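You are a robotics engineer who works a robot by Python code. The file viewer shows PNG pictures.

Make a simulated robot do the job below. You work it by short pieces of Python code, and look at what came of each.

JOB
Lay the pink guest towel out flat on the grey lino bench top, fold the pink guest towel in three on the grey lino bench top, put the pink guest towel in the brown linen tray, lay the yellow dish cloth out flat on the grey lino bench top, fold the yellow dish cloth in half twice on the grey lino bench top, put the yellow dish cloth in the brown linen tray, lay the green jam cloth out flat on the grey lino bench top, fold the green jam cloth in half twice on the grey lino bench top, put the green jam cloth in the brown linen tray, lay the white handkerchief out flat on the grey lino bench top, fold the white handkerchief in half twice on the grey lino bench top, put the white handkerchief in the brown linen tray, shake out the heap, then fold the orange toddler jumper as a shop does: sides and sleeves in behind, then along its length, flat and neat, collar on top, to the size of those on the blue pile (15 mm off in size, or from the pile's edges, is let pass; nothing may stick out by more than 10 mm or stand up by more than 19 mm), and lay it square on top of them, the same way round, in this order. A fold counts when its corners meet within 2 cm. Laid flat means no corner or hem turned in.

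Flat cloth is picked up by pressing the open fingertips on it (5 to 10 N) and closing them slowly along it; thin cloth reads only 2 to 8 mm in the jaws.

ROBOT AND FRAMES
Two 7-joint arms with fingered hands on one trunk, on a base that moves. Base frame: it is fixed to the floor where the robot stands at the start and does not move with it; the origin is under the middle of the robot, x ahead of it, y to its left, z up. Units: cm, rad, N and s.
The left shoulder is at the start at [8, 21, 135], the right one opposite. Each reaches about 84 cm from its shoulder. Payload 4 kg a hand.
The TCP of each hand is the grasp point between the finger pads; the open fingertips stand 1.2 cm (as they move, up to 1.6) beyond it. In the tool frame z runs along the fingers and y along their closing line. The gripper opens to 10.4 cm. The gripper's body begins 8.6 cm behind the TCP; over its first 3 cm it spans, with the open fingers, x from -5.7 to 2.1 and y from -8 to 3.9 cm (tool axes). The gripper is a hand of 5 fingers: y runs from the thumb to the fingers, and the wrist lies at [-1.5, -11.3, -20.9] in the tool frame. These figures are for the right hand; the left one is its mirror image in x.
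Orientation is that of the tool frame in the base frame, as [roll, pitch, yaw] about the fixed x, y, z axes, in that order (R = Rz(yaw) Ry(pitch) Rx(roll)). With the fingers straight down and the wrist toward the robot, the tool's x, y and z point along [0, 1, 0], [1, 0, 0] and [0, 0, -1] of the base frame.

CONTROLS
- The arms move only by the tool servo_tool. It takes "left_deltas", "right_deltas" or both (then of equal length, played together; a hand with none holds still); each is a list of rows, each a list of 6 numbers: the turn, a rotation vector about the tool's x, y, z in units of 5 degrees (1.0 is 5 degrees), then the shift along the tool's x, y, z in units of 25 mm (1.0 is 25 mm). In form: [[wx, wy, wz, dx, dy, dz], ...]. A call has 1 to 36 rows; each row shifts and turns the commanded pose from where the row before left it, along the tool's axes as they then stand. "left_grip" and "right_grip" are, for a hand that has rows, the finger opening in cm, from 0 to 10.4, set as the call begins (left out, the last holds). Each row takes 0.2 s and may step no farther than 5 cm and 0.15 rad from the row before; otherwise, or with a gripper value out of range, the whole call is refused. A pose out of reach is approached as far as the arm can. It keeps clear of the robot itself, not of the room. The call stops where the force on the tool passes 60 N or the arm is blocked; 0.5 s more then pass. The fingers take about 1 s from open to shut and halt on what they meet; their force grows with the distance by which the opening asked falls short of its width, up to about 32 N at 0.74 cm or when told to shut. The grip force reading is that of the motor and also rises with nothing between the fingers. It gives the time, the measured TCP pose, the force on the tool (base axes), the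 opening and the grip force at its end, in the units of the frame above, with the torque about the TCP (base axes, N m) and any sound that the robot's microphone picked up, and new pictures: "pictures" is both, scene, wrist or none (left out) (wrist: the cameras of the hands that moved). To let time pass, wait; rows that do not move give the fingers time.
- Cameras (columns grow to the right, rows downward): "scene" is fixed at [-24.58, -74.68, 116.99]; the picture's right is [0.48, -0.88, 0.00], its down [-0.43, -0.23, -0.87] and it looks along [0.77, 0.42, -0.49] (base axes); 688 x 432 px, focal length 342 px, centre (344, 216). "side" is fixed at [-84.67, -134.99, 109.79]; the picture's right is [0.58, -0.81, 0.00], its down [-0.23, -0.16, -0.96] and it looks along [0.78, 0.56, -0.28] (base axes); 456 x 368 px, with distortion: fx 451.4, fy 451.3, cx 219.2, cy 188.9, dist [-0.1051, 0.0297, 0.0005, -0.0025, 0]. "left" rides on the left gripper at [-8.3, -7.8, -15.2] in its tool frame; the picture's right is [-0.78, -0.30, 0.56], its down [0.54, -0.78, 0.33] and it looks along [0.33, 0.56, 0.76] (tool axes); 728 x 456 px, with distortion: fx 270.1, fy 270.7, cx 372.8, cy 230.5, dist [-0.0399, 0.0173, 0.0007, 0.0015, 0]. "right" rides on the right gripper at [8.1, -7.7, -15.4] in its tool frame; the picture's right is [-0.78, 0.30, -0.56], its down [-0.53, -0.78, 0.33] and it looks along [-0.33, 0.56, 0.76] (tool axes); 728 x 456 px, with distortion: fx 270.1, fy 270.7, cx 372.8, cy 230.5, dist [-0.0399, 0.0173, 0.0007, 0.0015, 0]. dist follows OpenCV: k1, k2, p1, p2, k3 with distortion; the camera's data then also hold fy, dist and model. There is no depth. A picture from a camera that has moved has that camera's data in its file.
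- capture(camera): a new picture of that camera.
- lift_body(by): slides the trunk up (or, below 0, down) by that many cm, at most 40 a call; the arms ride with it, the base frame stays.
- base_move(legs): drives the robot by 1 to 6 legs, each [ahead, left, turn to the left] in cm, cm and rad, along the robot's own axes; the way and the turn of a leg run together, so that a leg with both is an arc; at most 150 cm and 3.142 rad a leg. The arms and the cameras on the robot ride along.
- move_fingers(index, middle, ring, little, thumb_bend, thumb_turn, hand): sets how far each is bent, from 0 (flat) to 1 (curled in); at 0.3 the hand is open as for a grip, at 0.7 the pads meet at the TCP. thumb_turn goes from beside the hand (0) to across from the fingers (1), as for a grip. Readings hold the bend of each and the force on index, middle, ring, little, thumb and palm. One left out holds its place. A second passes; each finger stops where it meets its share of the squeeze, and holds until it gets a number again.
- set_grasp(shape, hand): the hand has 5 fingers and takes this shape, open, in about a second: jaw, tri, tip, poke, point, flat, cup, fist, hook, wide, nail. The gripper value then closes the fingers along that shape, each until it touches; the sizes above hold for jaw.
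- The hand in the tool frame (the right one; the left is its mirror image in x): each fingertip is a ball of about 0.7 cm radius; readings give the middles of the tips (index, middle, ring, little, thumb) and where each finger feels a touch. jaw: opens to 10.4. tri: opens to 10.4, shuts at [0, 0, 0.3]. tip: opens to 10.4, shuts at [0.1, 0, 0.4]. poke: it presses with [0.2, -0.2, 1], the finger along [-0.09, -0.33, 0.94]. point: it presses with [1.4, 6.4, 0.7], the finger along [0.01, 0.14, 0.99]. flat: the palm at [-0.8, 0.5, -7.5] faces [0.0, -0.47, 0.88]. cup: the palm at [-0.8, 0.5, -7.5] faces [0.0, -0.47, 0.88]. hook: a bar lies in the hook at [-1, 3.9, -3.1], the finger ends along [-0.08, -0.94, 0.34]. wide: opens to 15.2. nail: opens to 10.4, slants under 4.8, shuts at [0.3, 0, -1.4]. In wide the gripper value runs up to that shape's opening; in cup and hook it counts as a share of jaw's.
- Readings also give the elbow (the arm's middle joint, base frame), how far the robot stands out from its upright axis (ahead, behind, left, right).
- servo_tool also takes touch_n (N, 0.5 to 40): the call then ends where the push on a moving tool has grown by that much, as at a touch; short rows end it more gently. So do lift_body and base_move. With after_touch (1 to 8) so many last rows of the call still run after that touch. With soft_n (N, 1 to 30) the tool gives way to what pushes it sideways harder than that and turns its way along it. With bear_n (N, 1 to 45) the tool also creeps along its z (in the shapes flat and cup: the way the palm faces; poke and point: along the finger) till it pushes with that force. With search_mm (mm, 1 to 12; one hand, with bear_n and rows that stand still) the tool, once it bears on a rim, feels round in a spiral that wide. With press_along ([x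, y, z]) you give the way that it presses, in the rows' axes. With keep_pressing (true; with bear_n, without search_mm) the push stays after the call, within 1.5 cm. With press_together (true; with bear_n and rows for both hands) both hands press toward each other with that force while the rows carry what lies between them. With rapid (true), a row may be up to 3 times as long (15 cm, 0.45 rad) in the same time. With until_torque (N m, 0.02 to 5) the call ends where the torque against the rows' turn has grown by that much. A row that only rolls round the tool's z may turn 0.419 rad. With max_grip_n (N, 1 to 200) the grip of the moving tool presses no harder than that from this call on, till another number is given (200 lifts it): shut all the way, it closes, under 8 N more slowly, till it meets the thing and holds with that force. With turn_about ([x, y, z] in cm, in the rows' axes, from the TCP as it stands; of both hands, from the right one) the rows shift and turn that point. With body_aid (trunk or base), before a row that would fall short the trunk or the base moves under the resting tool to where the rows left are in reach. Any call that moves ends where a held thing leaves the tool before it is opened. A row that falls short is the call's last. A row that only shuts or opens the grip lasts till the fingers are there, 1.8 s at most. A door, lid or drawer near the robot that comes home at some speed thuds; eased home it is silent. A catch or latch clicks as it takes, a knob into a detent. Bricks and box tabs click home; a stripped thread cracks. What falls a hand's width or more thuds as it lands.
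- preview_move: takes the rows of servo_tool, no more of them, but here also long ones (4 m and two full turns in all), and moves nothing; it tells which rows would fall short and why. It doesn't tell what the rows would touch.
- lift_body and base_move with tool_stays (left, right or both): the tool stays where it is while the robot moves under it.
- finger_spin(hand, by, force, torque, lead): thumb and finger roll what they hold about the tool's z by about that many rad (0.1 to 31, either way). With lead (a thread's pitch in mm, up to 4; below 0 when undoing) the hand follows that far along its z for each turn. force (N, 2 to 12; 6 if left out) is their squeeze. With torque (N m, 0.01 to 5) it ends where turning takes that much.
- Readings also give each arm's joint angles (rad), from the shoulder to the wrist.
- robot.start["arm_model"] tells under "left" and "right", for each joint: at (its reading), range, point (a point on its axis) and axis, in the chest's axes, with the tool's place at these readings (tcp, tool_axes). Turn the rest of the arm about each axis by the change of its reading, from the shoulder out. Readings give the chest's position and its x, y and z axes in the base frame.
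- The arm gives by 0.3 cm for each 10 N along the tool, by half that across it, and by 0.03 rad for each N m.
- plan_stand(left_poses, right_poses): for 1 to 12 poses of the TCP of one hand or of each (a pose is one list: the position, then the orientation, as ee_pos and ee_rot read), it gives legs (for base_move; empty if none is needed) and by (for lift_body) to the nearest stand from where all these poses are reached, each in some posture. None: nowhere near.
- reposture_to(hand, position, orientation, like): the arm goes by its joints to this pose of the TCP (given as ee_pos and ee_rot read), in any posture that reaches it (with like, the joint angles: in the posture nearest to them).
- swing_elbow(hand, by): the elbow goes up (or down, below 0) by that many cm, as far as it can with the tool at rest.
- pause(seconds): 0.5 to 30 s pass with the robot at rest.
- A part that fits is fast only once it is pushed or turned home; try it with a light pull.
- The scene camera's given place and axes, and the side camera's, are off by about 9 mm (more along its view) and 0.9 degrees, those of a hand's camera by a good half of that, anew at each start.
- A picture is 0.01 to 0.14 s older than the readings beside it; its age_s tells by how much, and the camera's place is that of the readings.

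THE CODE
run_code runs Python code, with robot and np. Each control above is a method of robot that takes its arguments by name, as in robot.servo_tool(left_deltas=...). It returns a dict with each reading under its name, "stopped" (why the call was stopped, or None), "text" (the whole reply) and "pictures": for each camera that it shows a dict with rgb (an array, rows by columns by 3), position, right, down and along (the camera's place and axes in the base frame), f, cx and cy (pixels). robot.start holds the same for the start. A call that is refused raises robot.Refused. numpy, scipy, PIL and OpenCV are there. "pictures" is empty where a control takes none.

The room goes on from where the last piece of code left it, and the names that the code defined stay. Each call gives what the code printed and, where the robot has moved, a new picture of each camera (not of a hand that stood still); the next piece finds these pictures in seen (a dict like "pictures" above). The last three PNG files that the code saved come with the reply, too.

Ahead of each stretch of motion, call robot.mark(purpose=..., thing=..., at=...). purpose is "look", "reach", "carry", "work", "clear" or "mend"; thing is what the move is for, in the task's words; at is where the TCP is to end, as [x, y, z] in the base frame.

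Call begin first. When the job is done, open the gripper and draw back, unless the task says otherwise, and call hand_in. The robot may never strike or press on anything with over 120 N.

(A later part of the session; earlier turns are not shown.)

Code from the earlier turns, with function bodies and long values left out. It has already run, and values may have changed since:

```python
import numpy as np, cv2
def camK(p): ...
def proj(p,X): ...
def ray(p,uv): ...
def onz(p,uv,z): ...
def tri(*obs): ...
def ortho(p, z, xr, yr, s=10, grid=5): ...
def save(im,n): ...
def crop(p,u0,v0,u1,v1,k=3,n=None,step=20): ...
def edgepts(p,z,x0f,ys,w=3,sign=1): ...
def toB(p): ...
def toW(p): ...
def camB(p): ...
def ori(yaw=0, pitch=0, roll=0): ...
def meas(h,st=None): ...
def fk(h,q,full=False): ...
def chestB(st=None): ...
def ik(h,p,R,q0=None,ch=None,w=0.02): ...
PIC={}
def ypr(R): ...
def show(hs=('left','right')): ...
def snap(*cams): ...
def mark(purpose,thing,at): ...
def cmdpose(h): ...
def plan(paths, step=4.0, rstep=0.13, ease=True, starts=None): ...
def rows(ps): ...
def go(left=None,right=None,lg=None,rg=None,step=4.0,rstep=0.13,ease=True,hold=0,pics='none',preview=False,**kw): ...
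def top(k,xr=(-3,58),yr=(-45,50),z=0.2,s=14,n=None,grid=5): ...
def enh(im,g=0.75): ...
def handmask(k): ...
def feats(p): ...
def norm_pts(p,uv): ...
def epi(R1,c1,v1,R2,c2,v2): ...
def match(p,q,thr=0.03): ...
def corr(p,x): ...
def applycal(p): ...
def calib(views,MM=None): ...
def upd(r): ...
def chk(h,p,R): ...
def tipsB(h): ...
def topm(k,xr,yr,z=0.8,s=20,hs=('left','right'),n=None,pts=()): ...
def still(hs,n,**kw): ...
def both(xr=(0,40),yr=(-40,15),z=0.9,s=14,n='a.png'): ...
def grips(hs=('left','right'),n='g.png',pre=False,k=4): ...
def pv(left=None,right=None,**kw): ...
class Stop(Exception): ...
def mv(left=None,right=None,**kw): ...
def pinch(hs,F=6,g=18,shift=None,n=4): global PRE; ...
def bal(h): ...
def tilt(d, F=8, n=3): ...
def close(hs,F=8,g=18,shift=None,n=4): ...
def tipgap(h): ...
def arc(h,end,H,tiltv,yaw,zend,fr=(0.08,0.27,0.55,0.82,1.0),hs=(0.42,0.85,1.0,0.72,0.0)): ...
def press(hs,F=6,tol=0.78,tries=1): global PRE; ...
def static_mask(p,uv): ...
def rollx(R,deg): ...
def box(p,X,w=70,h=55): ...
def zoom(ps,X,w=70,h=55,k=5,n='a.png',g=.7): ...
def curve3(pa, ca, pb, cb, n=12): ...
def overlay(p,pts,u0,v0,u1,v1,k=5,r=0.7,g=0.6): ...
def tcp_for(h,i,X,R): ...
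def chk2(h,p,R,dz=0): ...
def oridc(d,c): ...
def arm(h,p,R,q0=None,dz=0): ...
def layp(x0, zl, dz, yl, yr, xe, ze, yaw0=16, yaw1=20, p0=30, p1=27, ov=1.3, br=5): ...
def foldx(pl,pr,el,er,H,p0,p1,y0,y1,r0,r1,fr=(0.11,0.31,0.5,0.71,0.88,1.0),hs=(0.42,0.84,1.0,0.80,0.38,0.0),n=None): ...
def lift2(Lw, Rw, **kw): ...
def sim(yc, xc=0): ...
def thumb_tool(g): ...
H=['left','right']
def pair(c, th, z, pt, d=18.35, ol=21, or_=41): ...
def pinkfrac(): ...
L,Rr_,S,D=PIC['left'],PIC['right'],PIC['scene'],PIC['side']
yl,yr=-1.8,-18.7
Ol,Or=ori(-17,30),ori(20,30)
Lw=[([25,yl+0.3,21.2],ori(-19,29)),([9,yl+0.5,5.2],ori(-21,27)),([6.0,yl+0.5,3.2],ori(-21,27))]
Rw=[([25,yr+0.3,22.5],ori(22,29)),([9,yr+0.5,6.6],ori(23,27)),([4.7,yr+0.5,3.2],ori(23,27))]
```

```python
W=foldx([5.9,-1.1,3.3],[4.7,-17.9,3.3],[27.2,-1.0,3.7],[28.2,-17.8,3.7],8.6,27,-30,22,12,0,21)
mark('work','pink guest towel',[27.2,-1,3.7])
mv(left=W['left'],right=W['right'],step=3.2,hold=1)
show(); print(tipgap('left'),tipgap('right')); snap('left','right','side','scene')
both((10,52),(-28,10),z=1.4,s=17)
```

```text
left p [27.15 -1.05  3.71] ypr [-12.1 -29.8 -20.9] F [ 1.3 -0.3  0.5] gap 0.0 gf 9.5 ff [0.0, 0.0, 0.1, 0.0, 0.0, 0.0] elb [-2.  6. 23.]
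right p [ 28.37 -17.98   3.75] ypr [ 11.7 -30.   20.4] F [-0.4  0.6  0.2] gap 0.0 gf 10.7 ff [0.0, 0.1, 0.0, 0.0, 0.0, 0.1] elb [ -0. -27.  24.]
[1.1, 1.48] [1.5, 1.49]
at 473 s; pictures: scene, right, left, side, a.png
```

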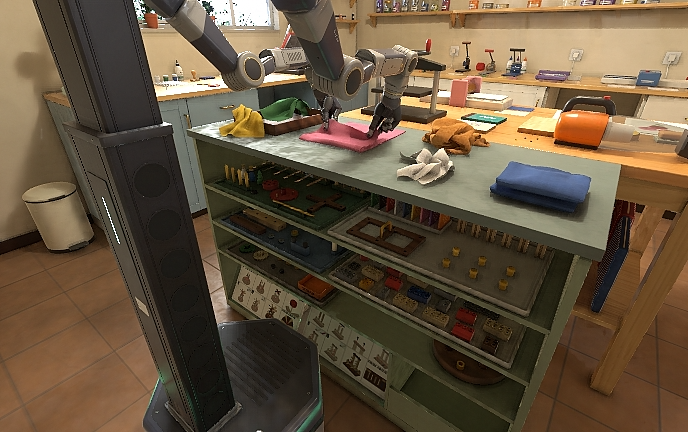

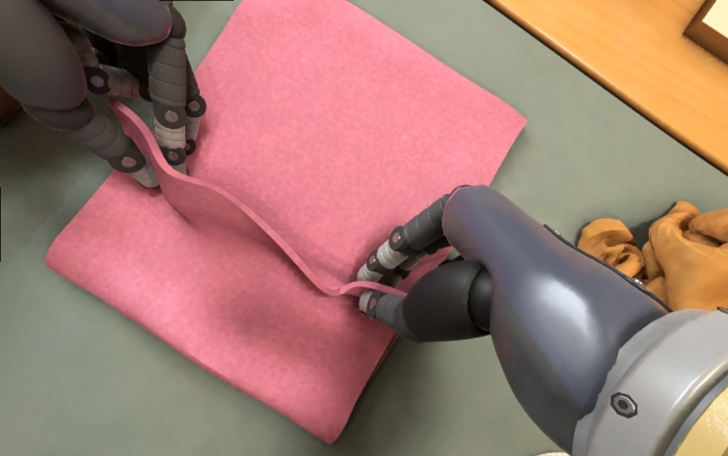

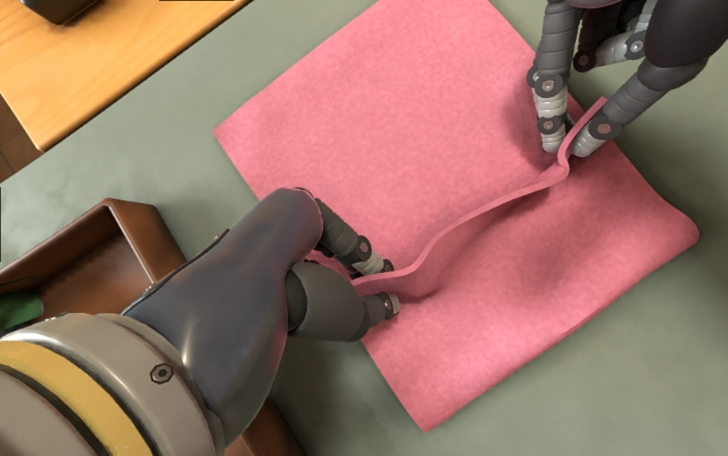

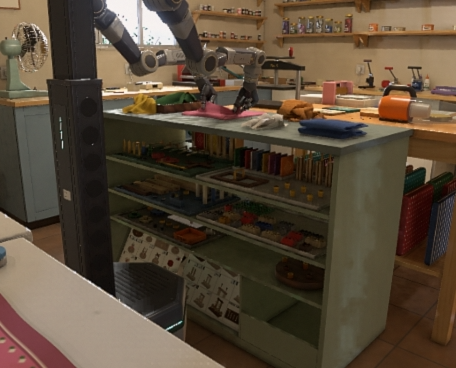

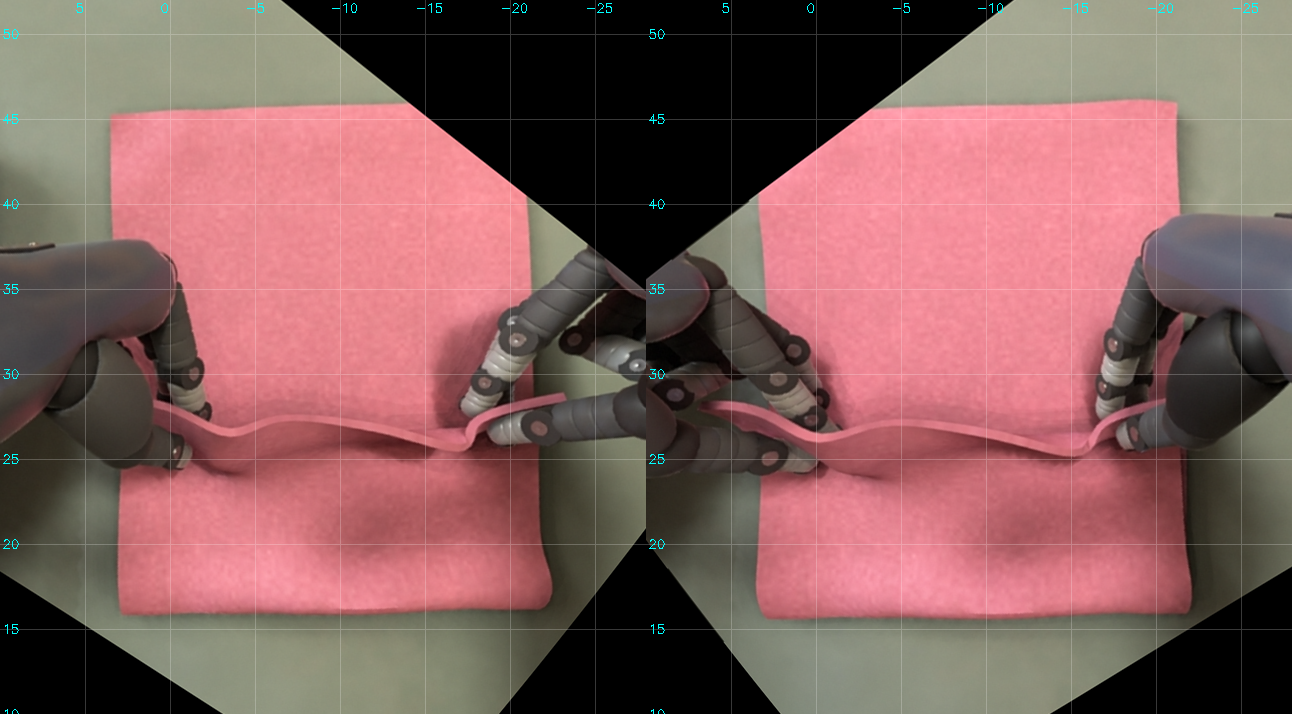

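```python
Ol,Or=ori(-12,-30,-21),ori(12,-30,21)
mv(left=[([25.2,-1.05,5.2],Ol),([25.4,-1.05,3.8],Ol)],right=[([27.0,-17.95,5.2],Or),([27.5,-17.95,3.8],Or)],step=1.3,hold=1)
show(); snap('left','right')
both((10,52),(-28,10),z=1.4,s=17)
```

```text
left p [25.42 -1.21  3.76] ypr [-12.2 -29.8 -20.9] F [ 0.3 -0.7  0. ] gap 0.0 gf 9.1 ff [0.1, 0.0, 0.0, 0.0, 0.0, 0.0] elb [-3.  5. 22.]
right p [ 27.21 -17.98   3.57] ypr [ 12.2 -29.9  21.2] F [0.1 0.  0.6] gap 0.0 gf 11.1 ff [0.0, 0.1, 0.1, 0.0, 0.0, 0.1] elb [ -2. -27.  24.]
at 474 s; pictures: scene, right, left, side, a.png
```

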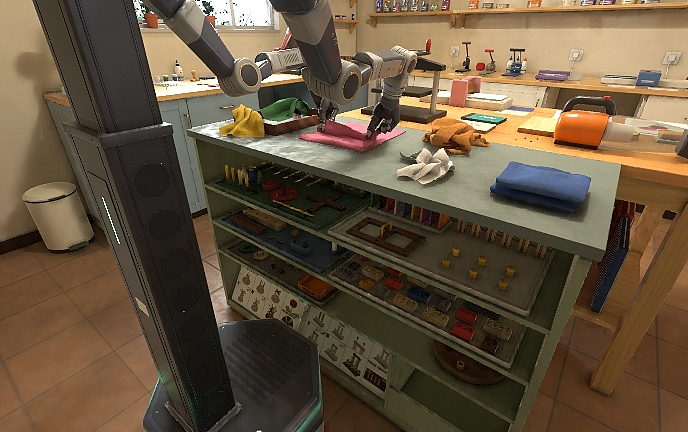

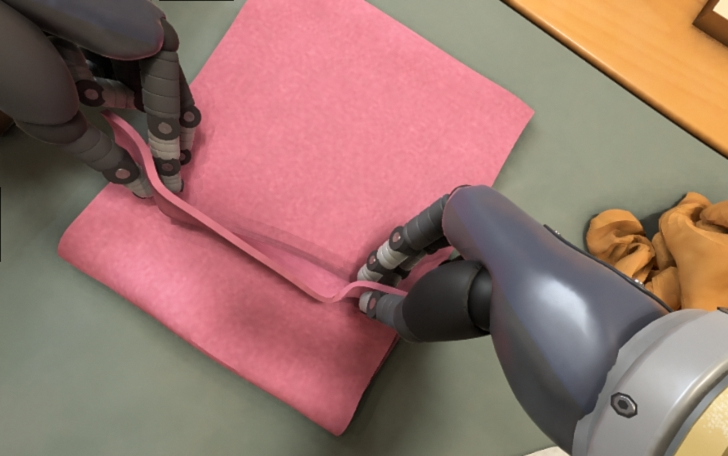

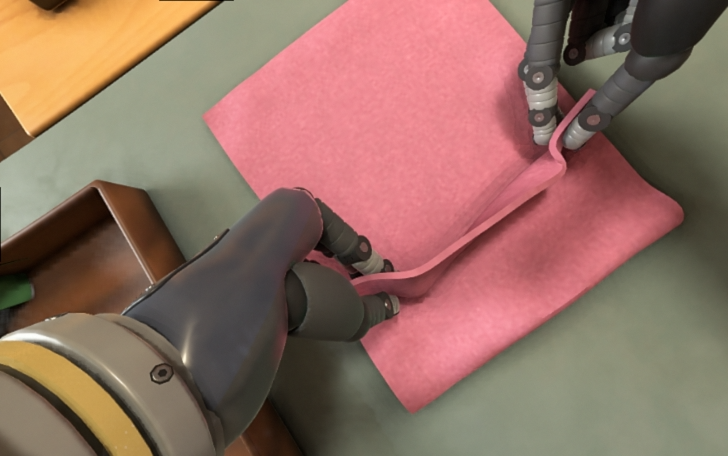

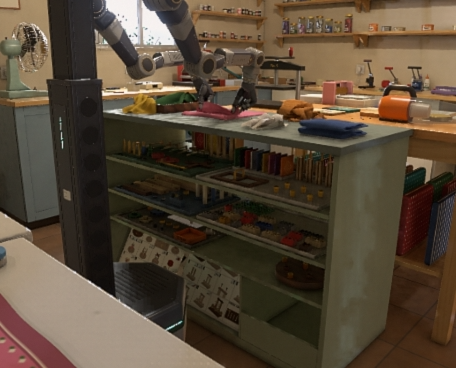

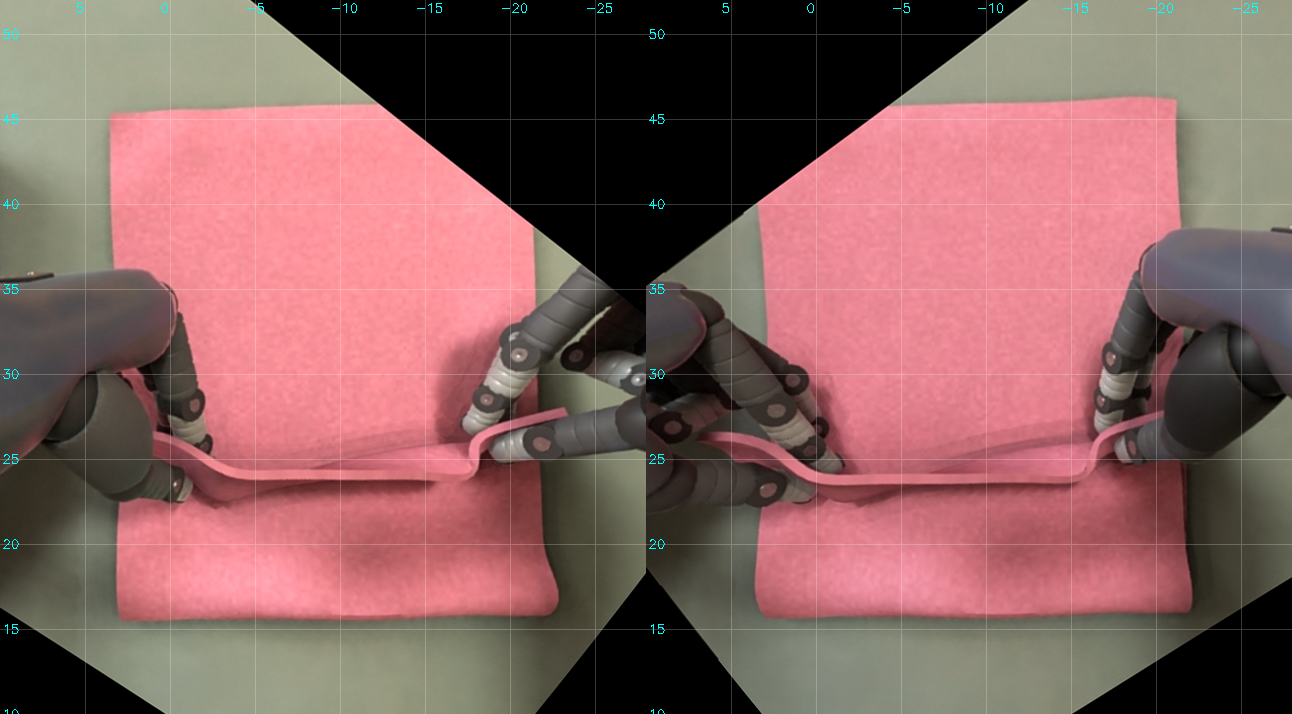

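```python
def O(s,p): return ori(s*(16-0.13*(-p)),p,s*(12-0.3*p))
Lw=[([21.5,-1.05,9.3],O(-1,-18)),([14.2,-1.05,12.6],O(-1,0)),([19.5,-1.05,9.6],O(-1,-18)),([23,-1.05,6.6],O(-1,-28)),([25.5,-1.05,3.8],Ol)]
Rw=[([23,-17.95,9.8],O(1,-18)),([15.3,-17.95,13.4],O(1,0)),([21,-17.95,10.3],O(1,-18)),([25,-17.95,6.9],O(1,-28)),([27.7,-17.95,3.8],Or)]
mark('work','pink guest towel',Lw[-1][0])
mv(left=Lw,right=Rw,step=2.8,hold=1)
show(); snap('left','right')
both((10,52),(-28,10),z=1.4,s=17)
```

```text
left p [25.4  -0.94  3.75] ypr [-11.9 -30.1 -21.5] F [ 0.4 -1.3  0.1] gap 0.0 gf 9.5 ff [0.1, 0.0, 0.0, 0.0, 0.0, 0.0] elb [-3.  5. 22.]
right p [ 27.79 -18.01   4.03] ypr [ 12.  -30.1  21.4] F [-1.3  0.3 -0.5] gap 0.0 gf 10.8 ff [0.0, 0.0, 0.0, 0.1, 0.0, 0.0] elb [ -1. -27.  24.]
at 478 s; pictures: scene, right, side, a.png
```

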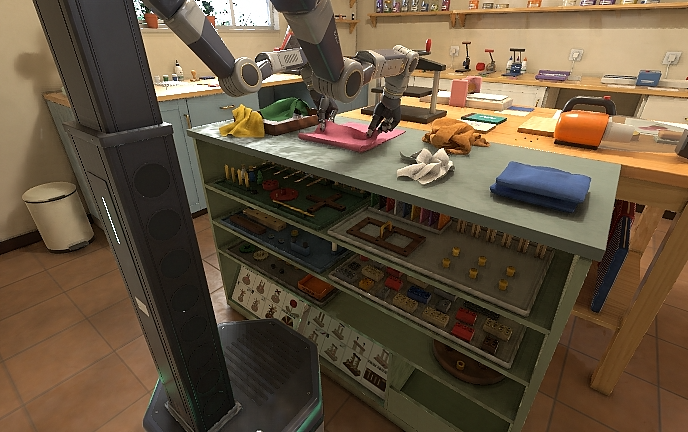

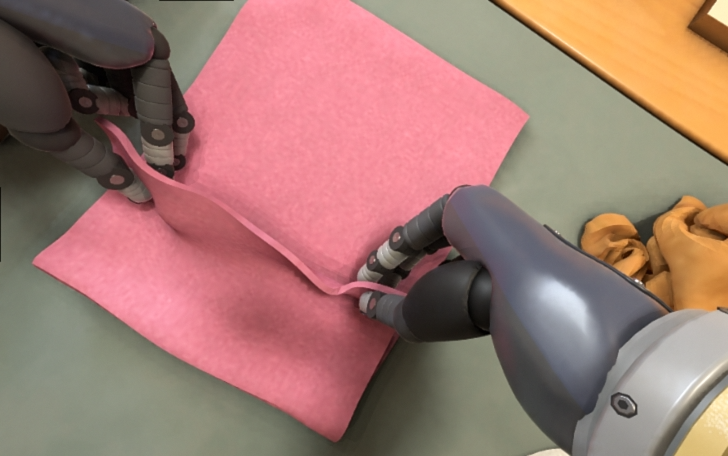

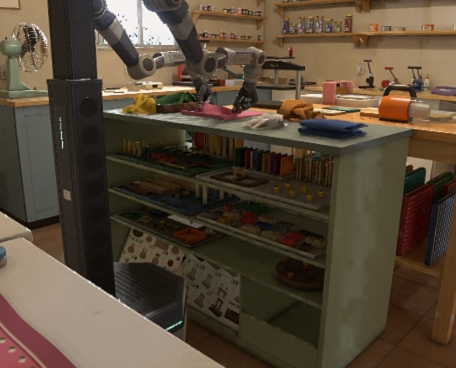

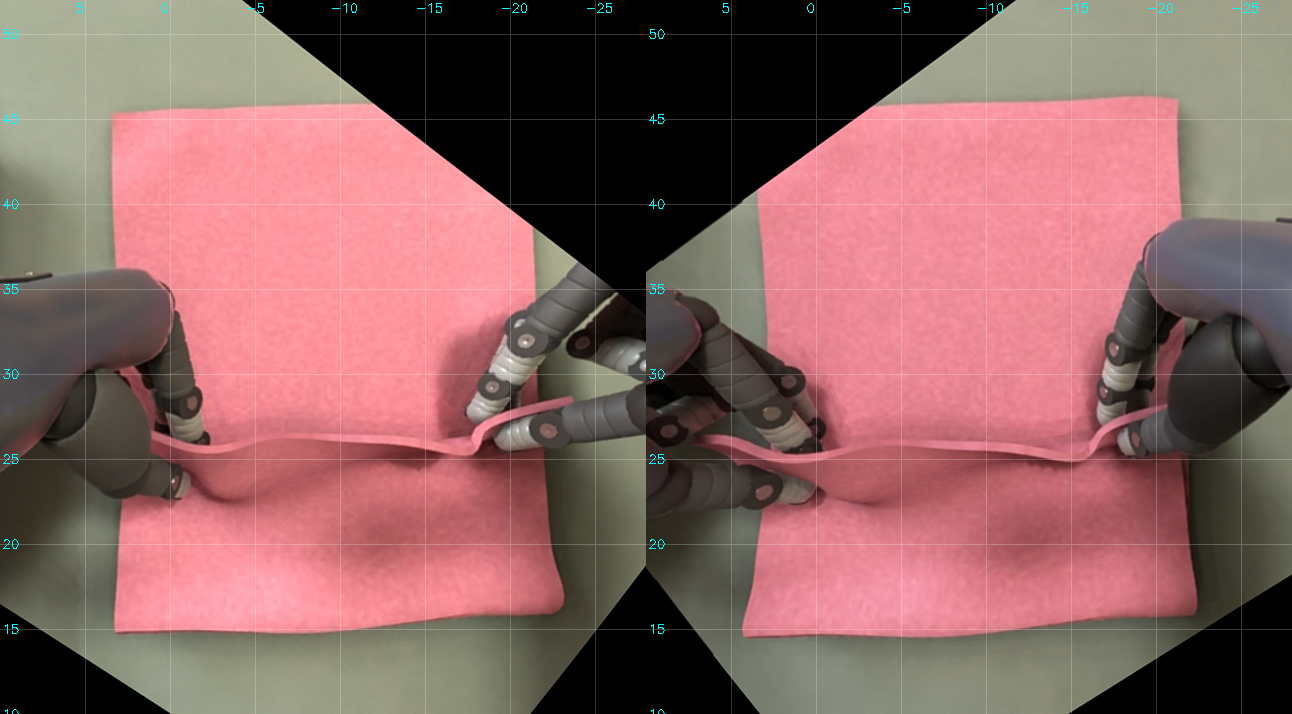

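```python
(pl_,Rl),(pr,Rr)=meas('left'),meas('right')
mark('clear','pink guest towel',[38,0,11])
go(left=[(pl_+[0.4,0,0],Rl)],step=1)
(pl_,Rl)=meas('left')
go(left=[(pl_+[0.9,0,1.0],Rl)],right=[(pr+[0.7,0,0.8],Rr)],lg=3.4,rg=3.4,hold=2,step=0.7)
(pl_,Rl),(pr,Rr)=meas('left'),meas('right')
lift2([(pl_+[3.2,0,1.2],ori(-13,-26,-17)),([34,0,8.5],ori(-18,-12,-8)),([36,0.5,11],ori(-22,0.6))],[(pr+[2.8,-0.2,1.3],ori(13,-25,17)),([35,-18.5,8.5],ori(18,-12,8)),([37,-18.8,11],ori(22,0.6))],lg=3.8,rg=3.8,step=3)
show(); snap('left','right')
both((10,50),(-28,10),z=1.2,s=17)
```

```text
left p [35.95  0.43 10.89] ypr [-22.    0.3   0.2] F [-0.9  1.   0.1] gap 3.57 gf 0.1 ff [0.0, 0.0, 0.0, 0.0, 0.0, 0.0] elb [-3.  6. 22.]
right p [ 37.1  -18.73  10.99] ypr [22.4  0.9 -0.3] F [ 0.3 -0.4  0.3] gap 3.81 gf 0.1 ff [0.0, 0.0, 0.0, 0.0, 0.0, 0.0] elb [ -2. -27.  23.]
at 482 s; pictures: scene, right, left, side, a.png
```

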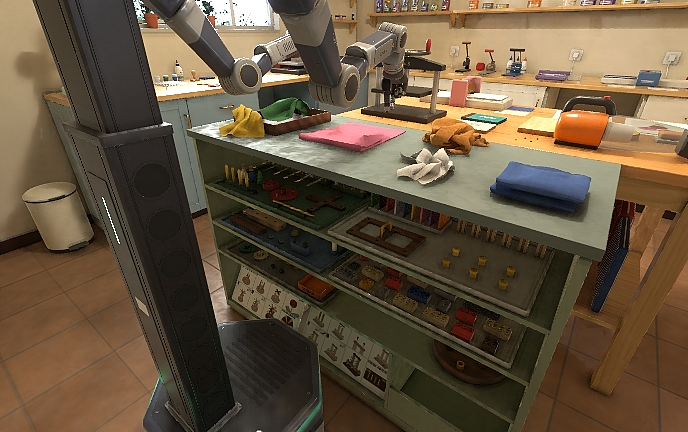

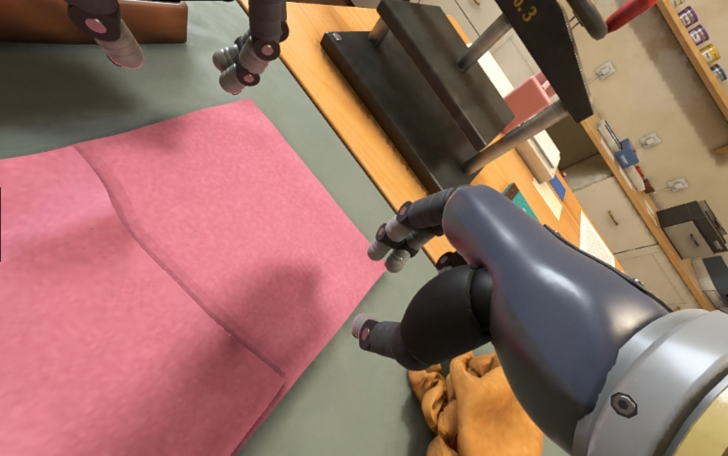

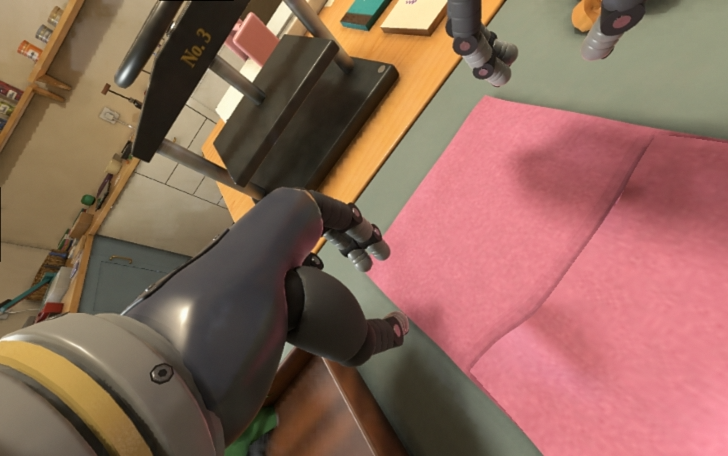

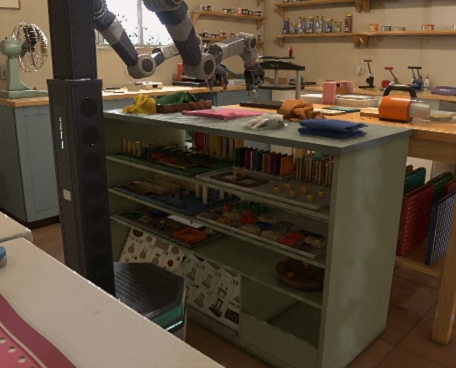

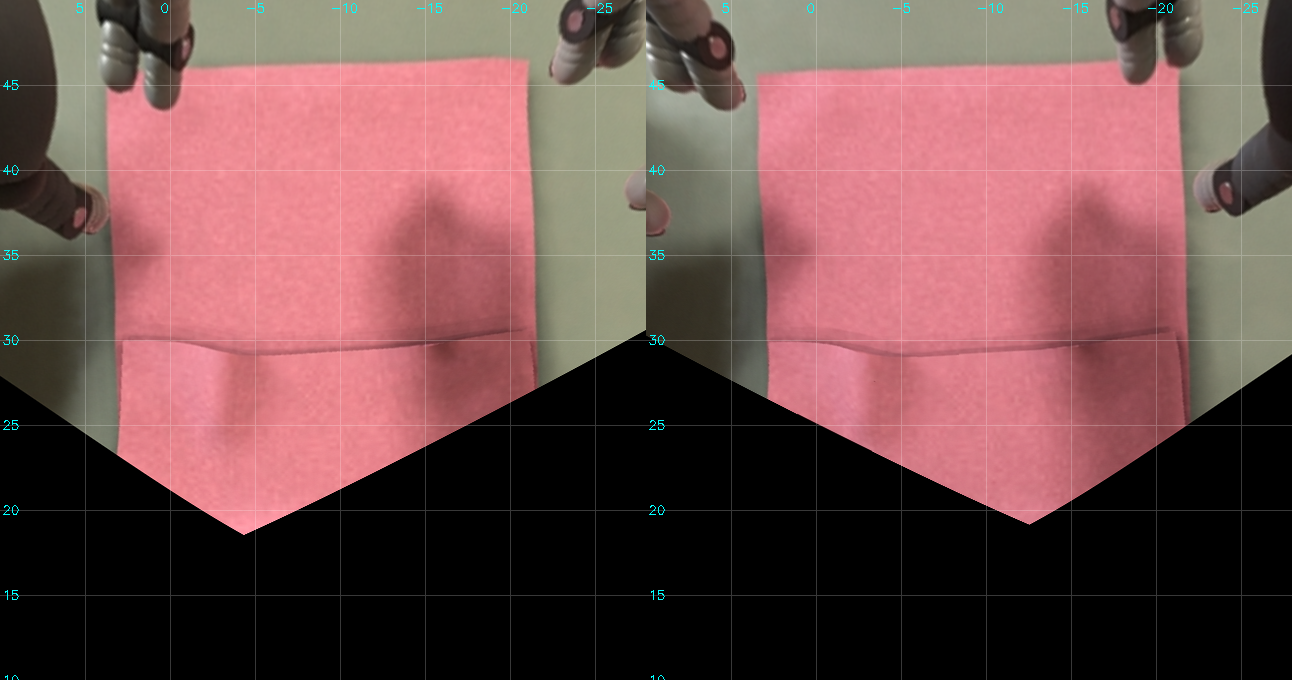

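```python
mark('reach','pink guest towel',[42.2,1.0,2.6])
mv(left=[([42.2,1.0,9],ori(-21,0.6))],right=[([42.8,-18.8,9],ori(23,0.6))],step=3.5)
upd(robot.lift_body(by=-5.9))
press(H,F=6)
save(np.hstack([topm(k,(28,52),(-26,8),z=1.0,s=18) for k in H]),'a.png')
close(H,F=6,g=11,shift={'left':(-1.55,0.25),'right':(-1.55,-0.25)})
grips(H,'g.png',k=4)
```

```text
bal {'left': (3.2, -0.37, -0.36), 'right': (6.1, -0.12, 0.57)}
left pressed [42.31  1.11  2.57] [-21.2, 1.1, -0.2]
right pressed [ 42.8  -18.69   2.43] [23.0, 0.5, 0.0]
left mid ([2.39, 2.27], (6.1, 0.41, -0.33)) dt 1.4 now [40.78  0.96  2.56] tipgap [1.78, 1.6] gap 0.02 F [0.6, -4.1, 6.5]
right mid ([2.63, 2.47], (7.4, 0.12, 0.45)) dt 1.4 now [ 41.35 -18.97   2.68] tipgap [1.52, 1.68] gap 0.0 F [0.7, 2.6, 8.5]
at 488 s; pictures: scene, right, left, side, a.png, g.png
```

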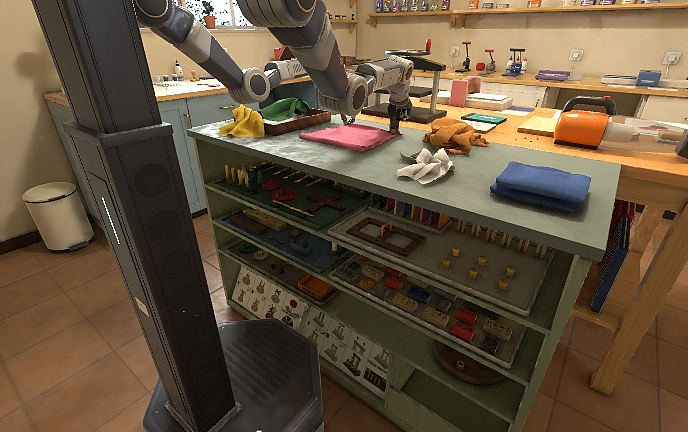

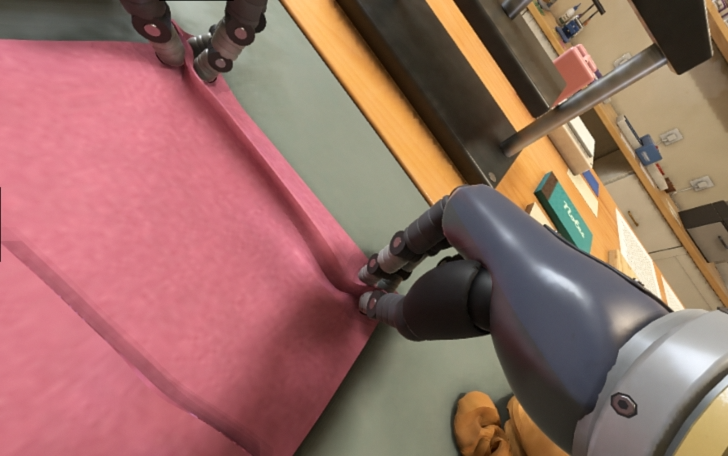

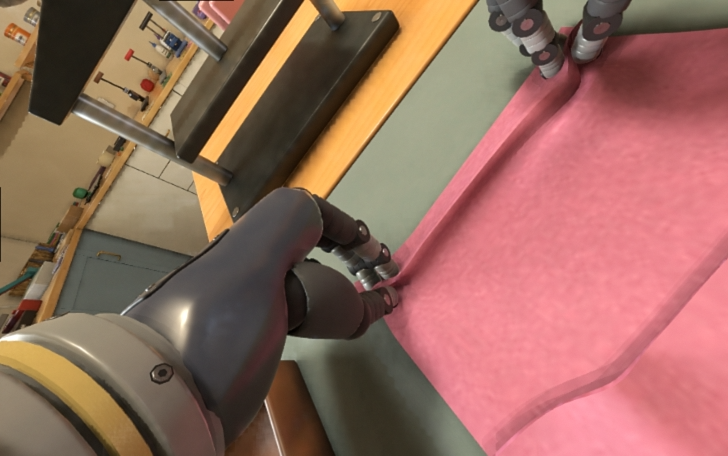

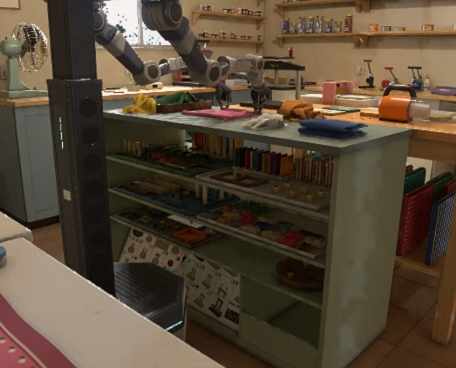

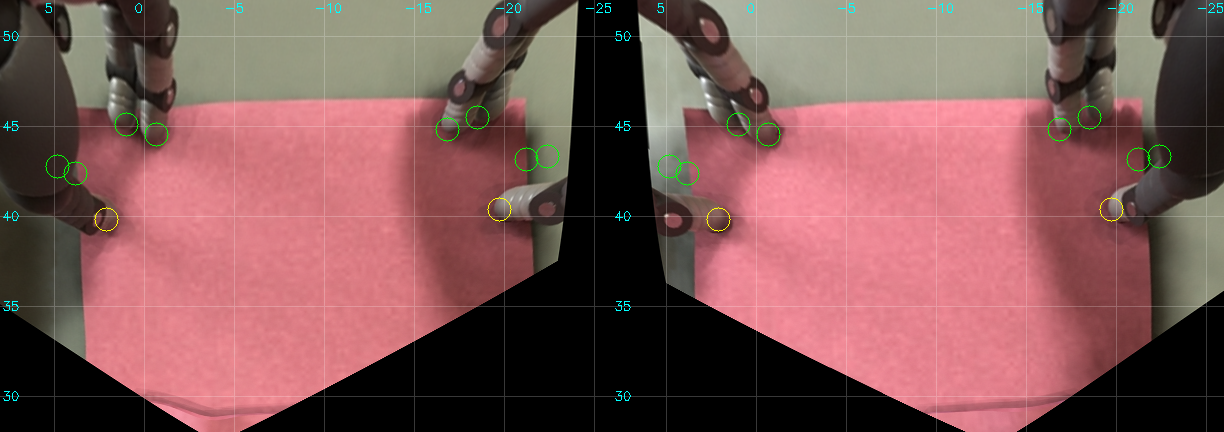

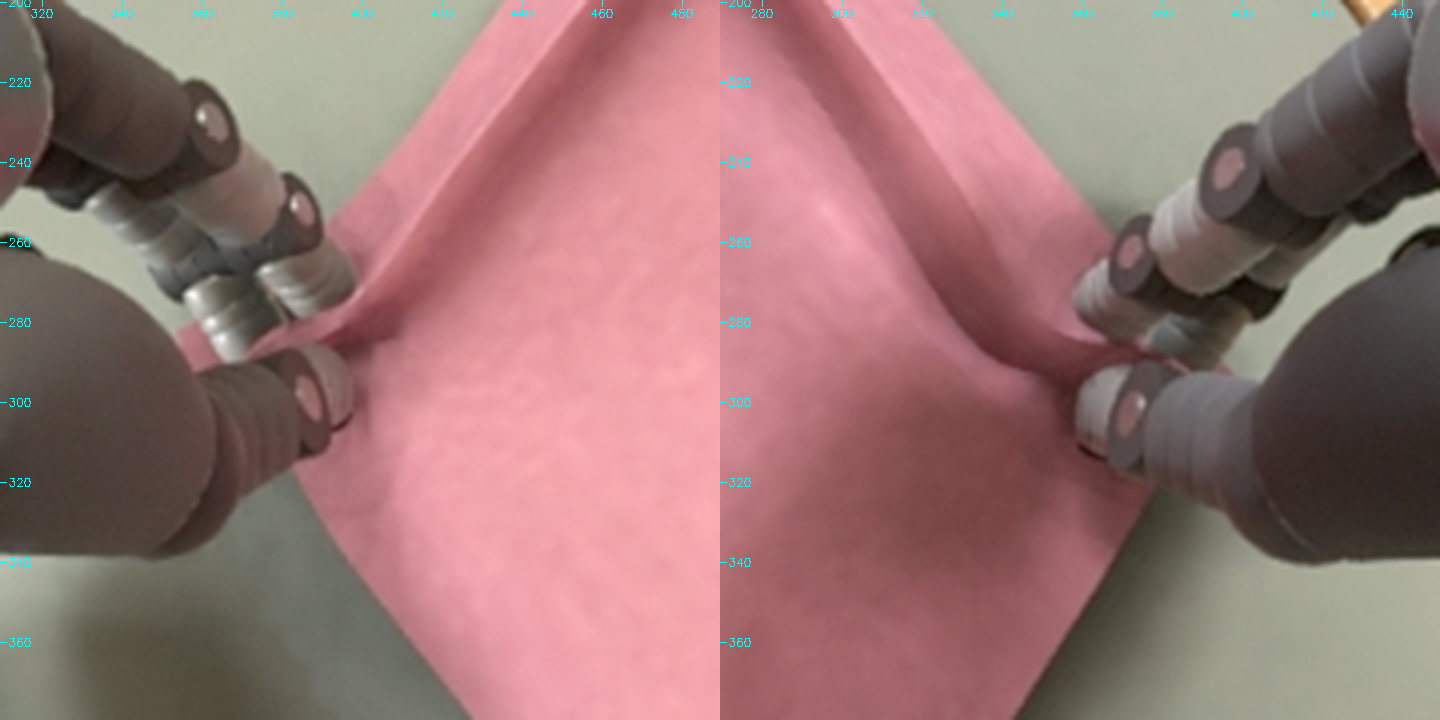

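```python
W=foldx([40.8,0.8,2.6],[41.35,-18.7,2.6],[20.0,0.45,4.7],[20.7,-19.05,4.7],6.4,0.6,42,22,18,0,0)
mark('work','pink guest towel',[20,0.45,4.7])
mv(left=W['left'],right=W['right'],step=2.6,hold=1)
print({h:tipgap(h) for h in H}); snap('left','right'); PF={k:PIC[k] for k in H}
(pl_,Rl),(pr,Rr)=meas('left'),meas('right')
go(left=[(pl_+Rl[:,1]*2.5+[-0.3,0,0.4],Rl)],right=[(pr+Rr[:,1]*2.5+[-0.3,0,0.4],Rr)],lg=5,rg=5,hold=1,step=1.5,ease=False)
Ol,Or=ori(-21,-15,-6),ori(22,-15,6)
lift2([([21.2,0.3,8.3],ori(-19,15)),([22.6,0.6,8],Ol)],[([21.9,-19,8.3],ori(20,15)),([23.3,-19.3,8],Or)],step=3)
show(); snap('left','right')
both((8,42),(-28,10),z=2.5,s=17)
```

```text
{'left': [1.48, 1.51], 'right': [1.44, 1.62]}
left p [22.76  0.47  8.01] ypr [-21.1 -15.1  -6.3] F [-0.6  0.7  0.2] gap 4.94 gf 0.0 ff [0.1, 0.0, 0.0, 0.0, 0.0, 0.1] elb [-6.  6. 14.]
right p [ 23.15 -19.19   7.96] ypr [ 22.4 -15.4   6.2] F [-0.2  1.1 -0.3] gap 5.04 gf 0.1 ff [0.0, 0.0, 0.0, 0.0, 0.0, 0.0] elb [ -6. -27.  14.]
at 494 s; pictures: scene, right, left, side, a.png
```

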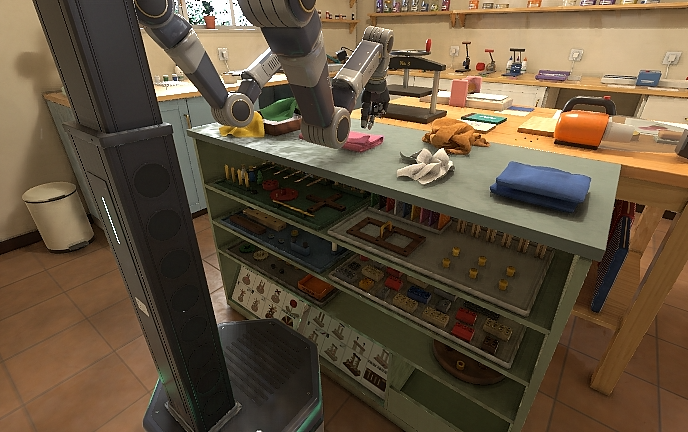

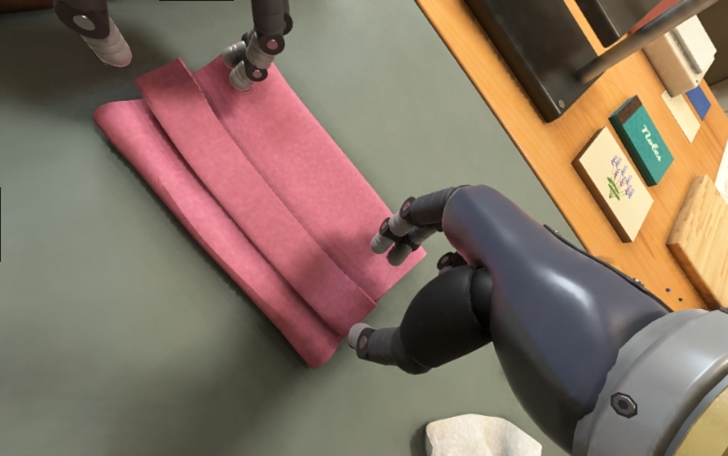

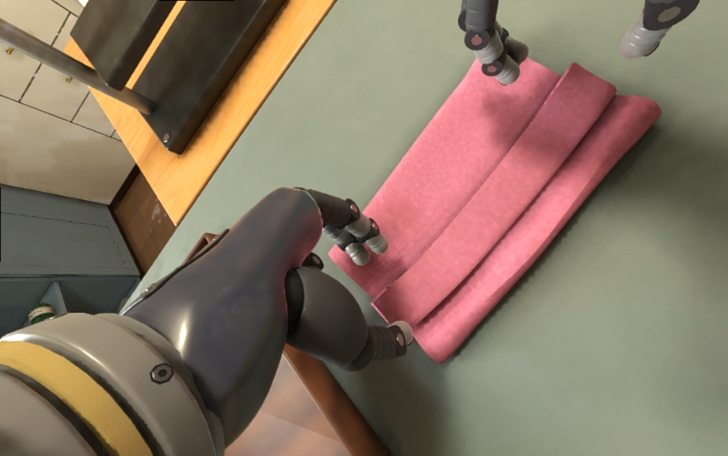

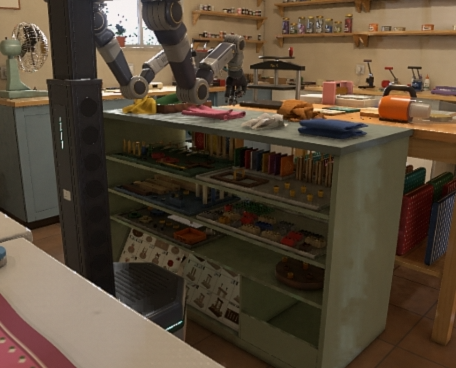

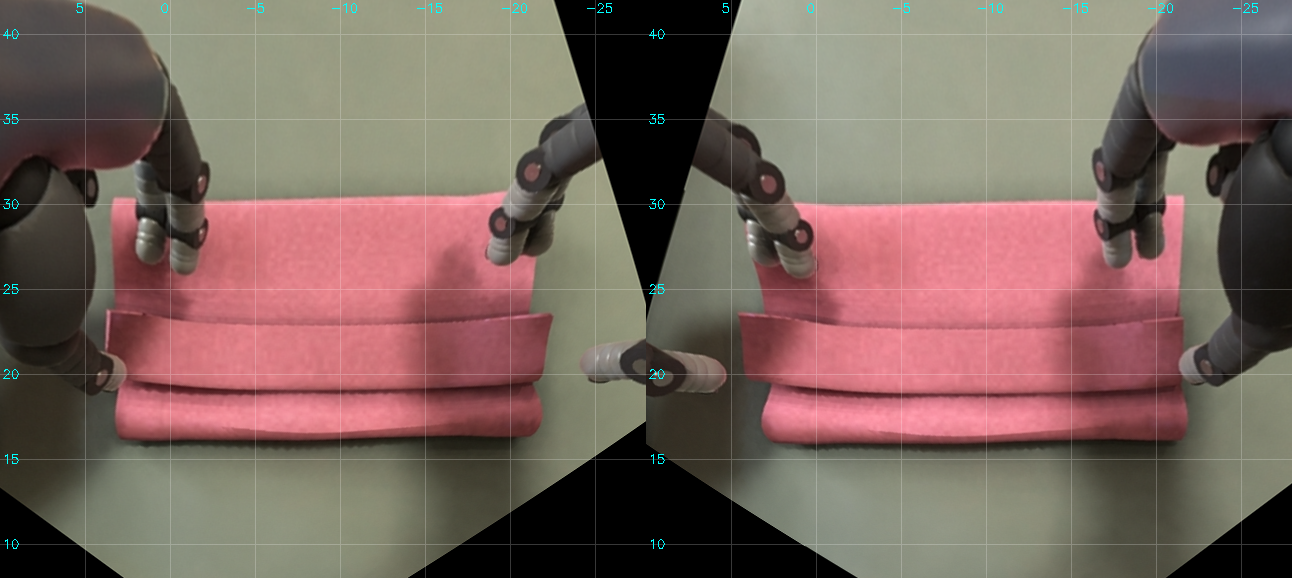

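```python
mark('work','pink guest towel',[13,0.5,5.8])
mv(left=[([22.7,0.5,5.15],Ol),([18,0.5,5.25],Ol),([13.4,0.5,5.9],Ol),([13.5,0.3,10],ori(-18,-4,-2))],
   right=[([22.9,-19.2,5.15],Or),([18.2,-19.2,5.25],Or),([13.6,-19.2,5.9],Or),([13.7,-19.2,10],ori(26,-4,2))],step=2.2,hold=4)
show(); snap('left','right','side','scene')
both((8,42),(-28,10),z=2.0,s=17)
```

```text
left p [13.55  0.32  9.88] ypr [-18.   -3.9  -2. ] F [ 1.1 -0.9  0. ] gap 4.98 gf 0.1 ff [0.0, 0.0, 0.1, 0.0, 0.0, 0.0] elb [-16.   8.   9.]
right p [ 13.73 -19.07   9.97] ypr [25.8 -3.6  2. ] F [0.5 0.1 0.1] gap 5.03 gf 0.1 ff [0.0, 0.1, 0.0, 0.0, 0.0, 0.0] elb [-15. -30.  10.]
at 497 s; pictures: scene, right, left, side, a.png
```

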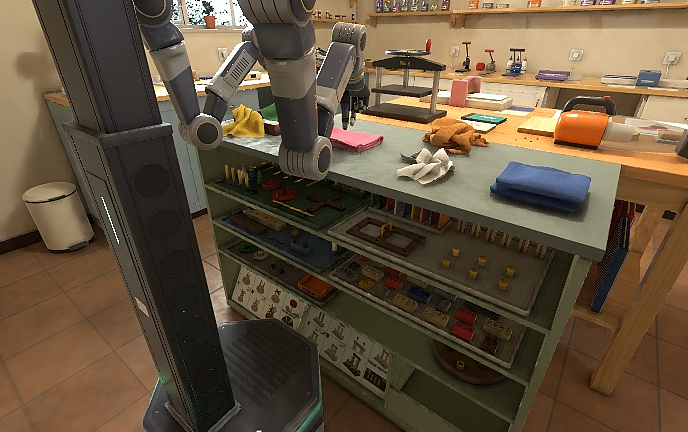

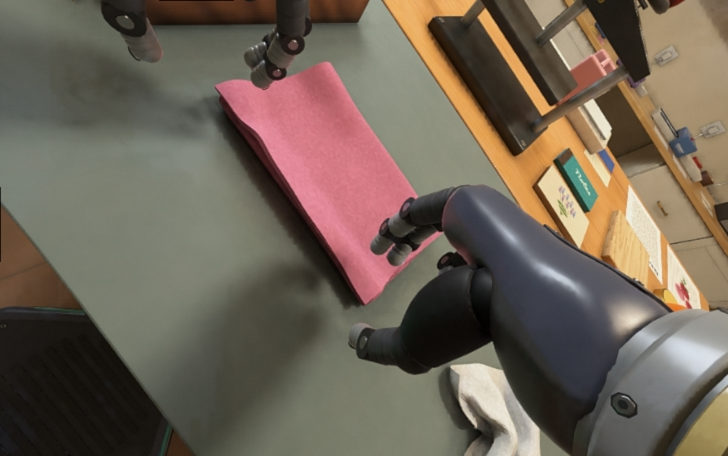

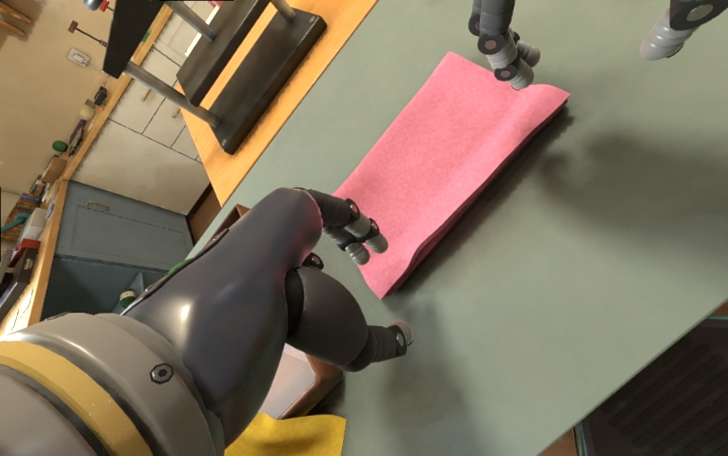

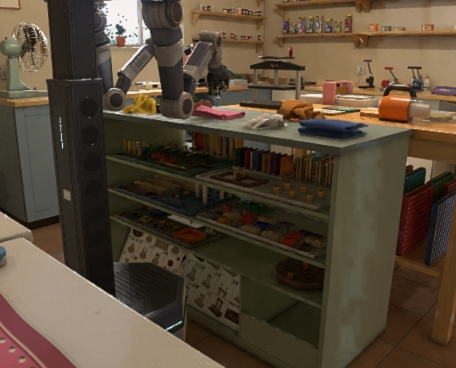

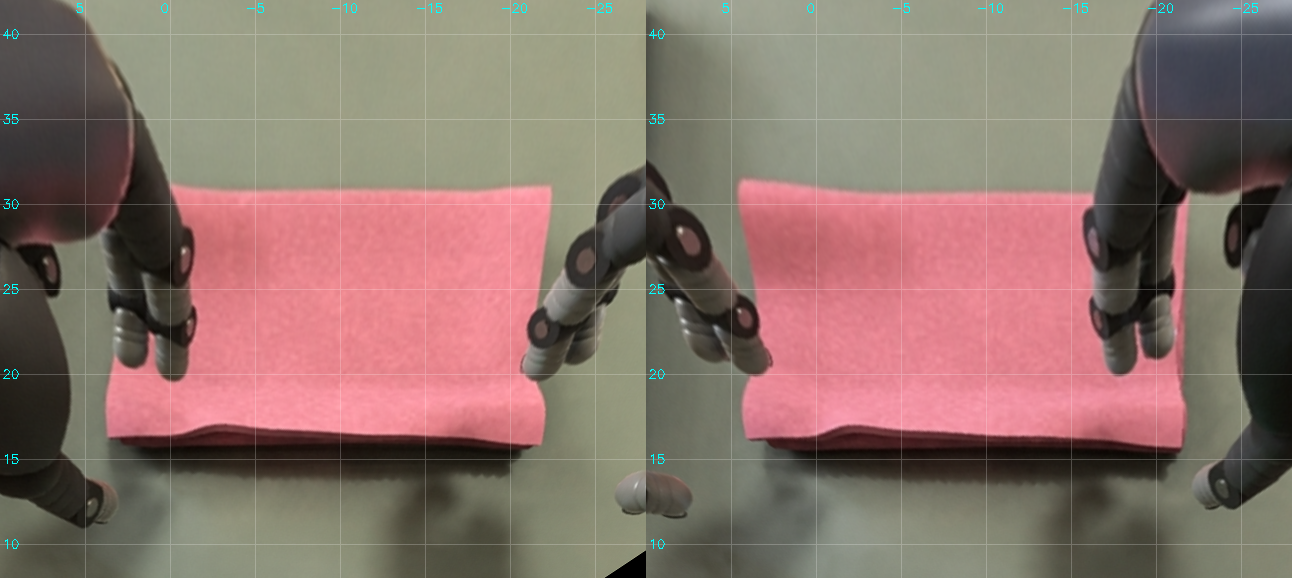

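```python
o=np.array([0,32,0.])
for yr in (-52,-57):
    Lw=[(np.array([30,2,22]),ori(-25,20)),(np.array([38.2,16,16])-o,ori(-70,20)),(np.array([38.2,23.5,4.3])-o,ori(-70,2))]
    Rw=[(np.array([18,-14,22]),ori(-5,20)),(np.array([19.8,16.5,16])-o,ori(yr,20)),(np.array([19.8,24,4.3])-o,ori(yr,2))]
    print(yr,pv(left=Lw,right=Rw))
Ol,Or=ori(20,0.5),ori(35,0.5)
mark('reach','pink guest towel',[19.8,0,3.2])
mv(left=[([19,0.05,6.5],Ol),([19.8,0.05,3.7],Ol)],right=[([18.7,-18.3,6.5],Or),([19.45,-18.2,3.7],Or)],lg=4.1,rg=4.1,step=2.5)
press(H,F=6)
save(np.hstack([topm(k,(10,36),(-26,8),z=1.8,s=18) for k in H]),'a.png')
```

```text
-52 True
-57 True
bal {'left': (4.9, 0.38, -0.38), 'right': (4.3, 0.34, 0.22)}
left pressed [19.75 -0.01  3.36] [20.2, 1.0, 0.0]
right pressed [ 19.59 -18.26   3.17] [35.0, 0.5, 0.0]
at 500 s; pictures: scene, right, left, side, a.png
```

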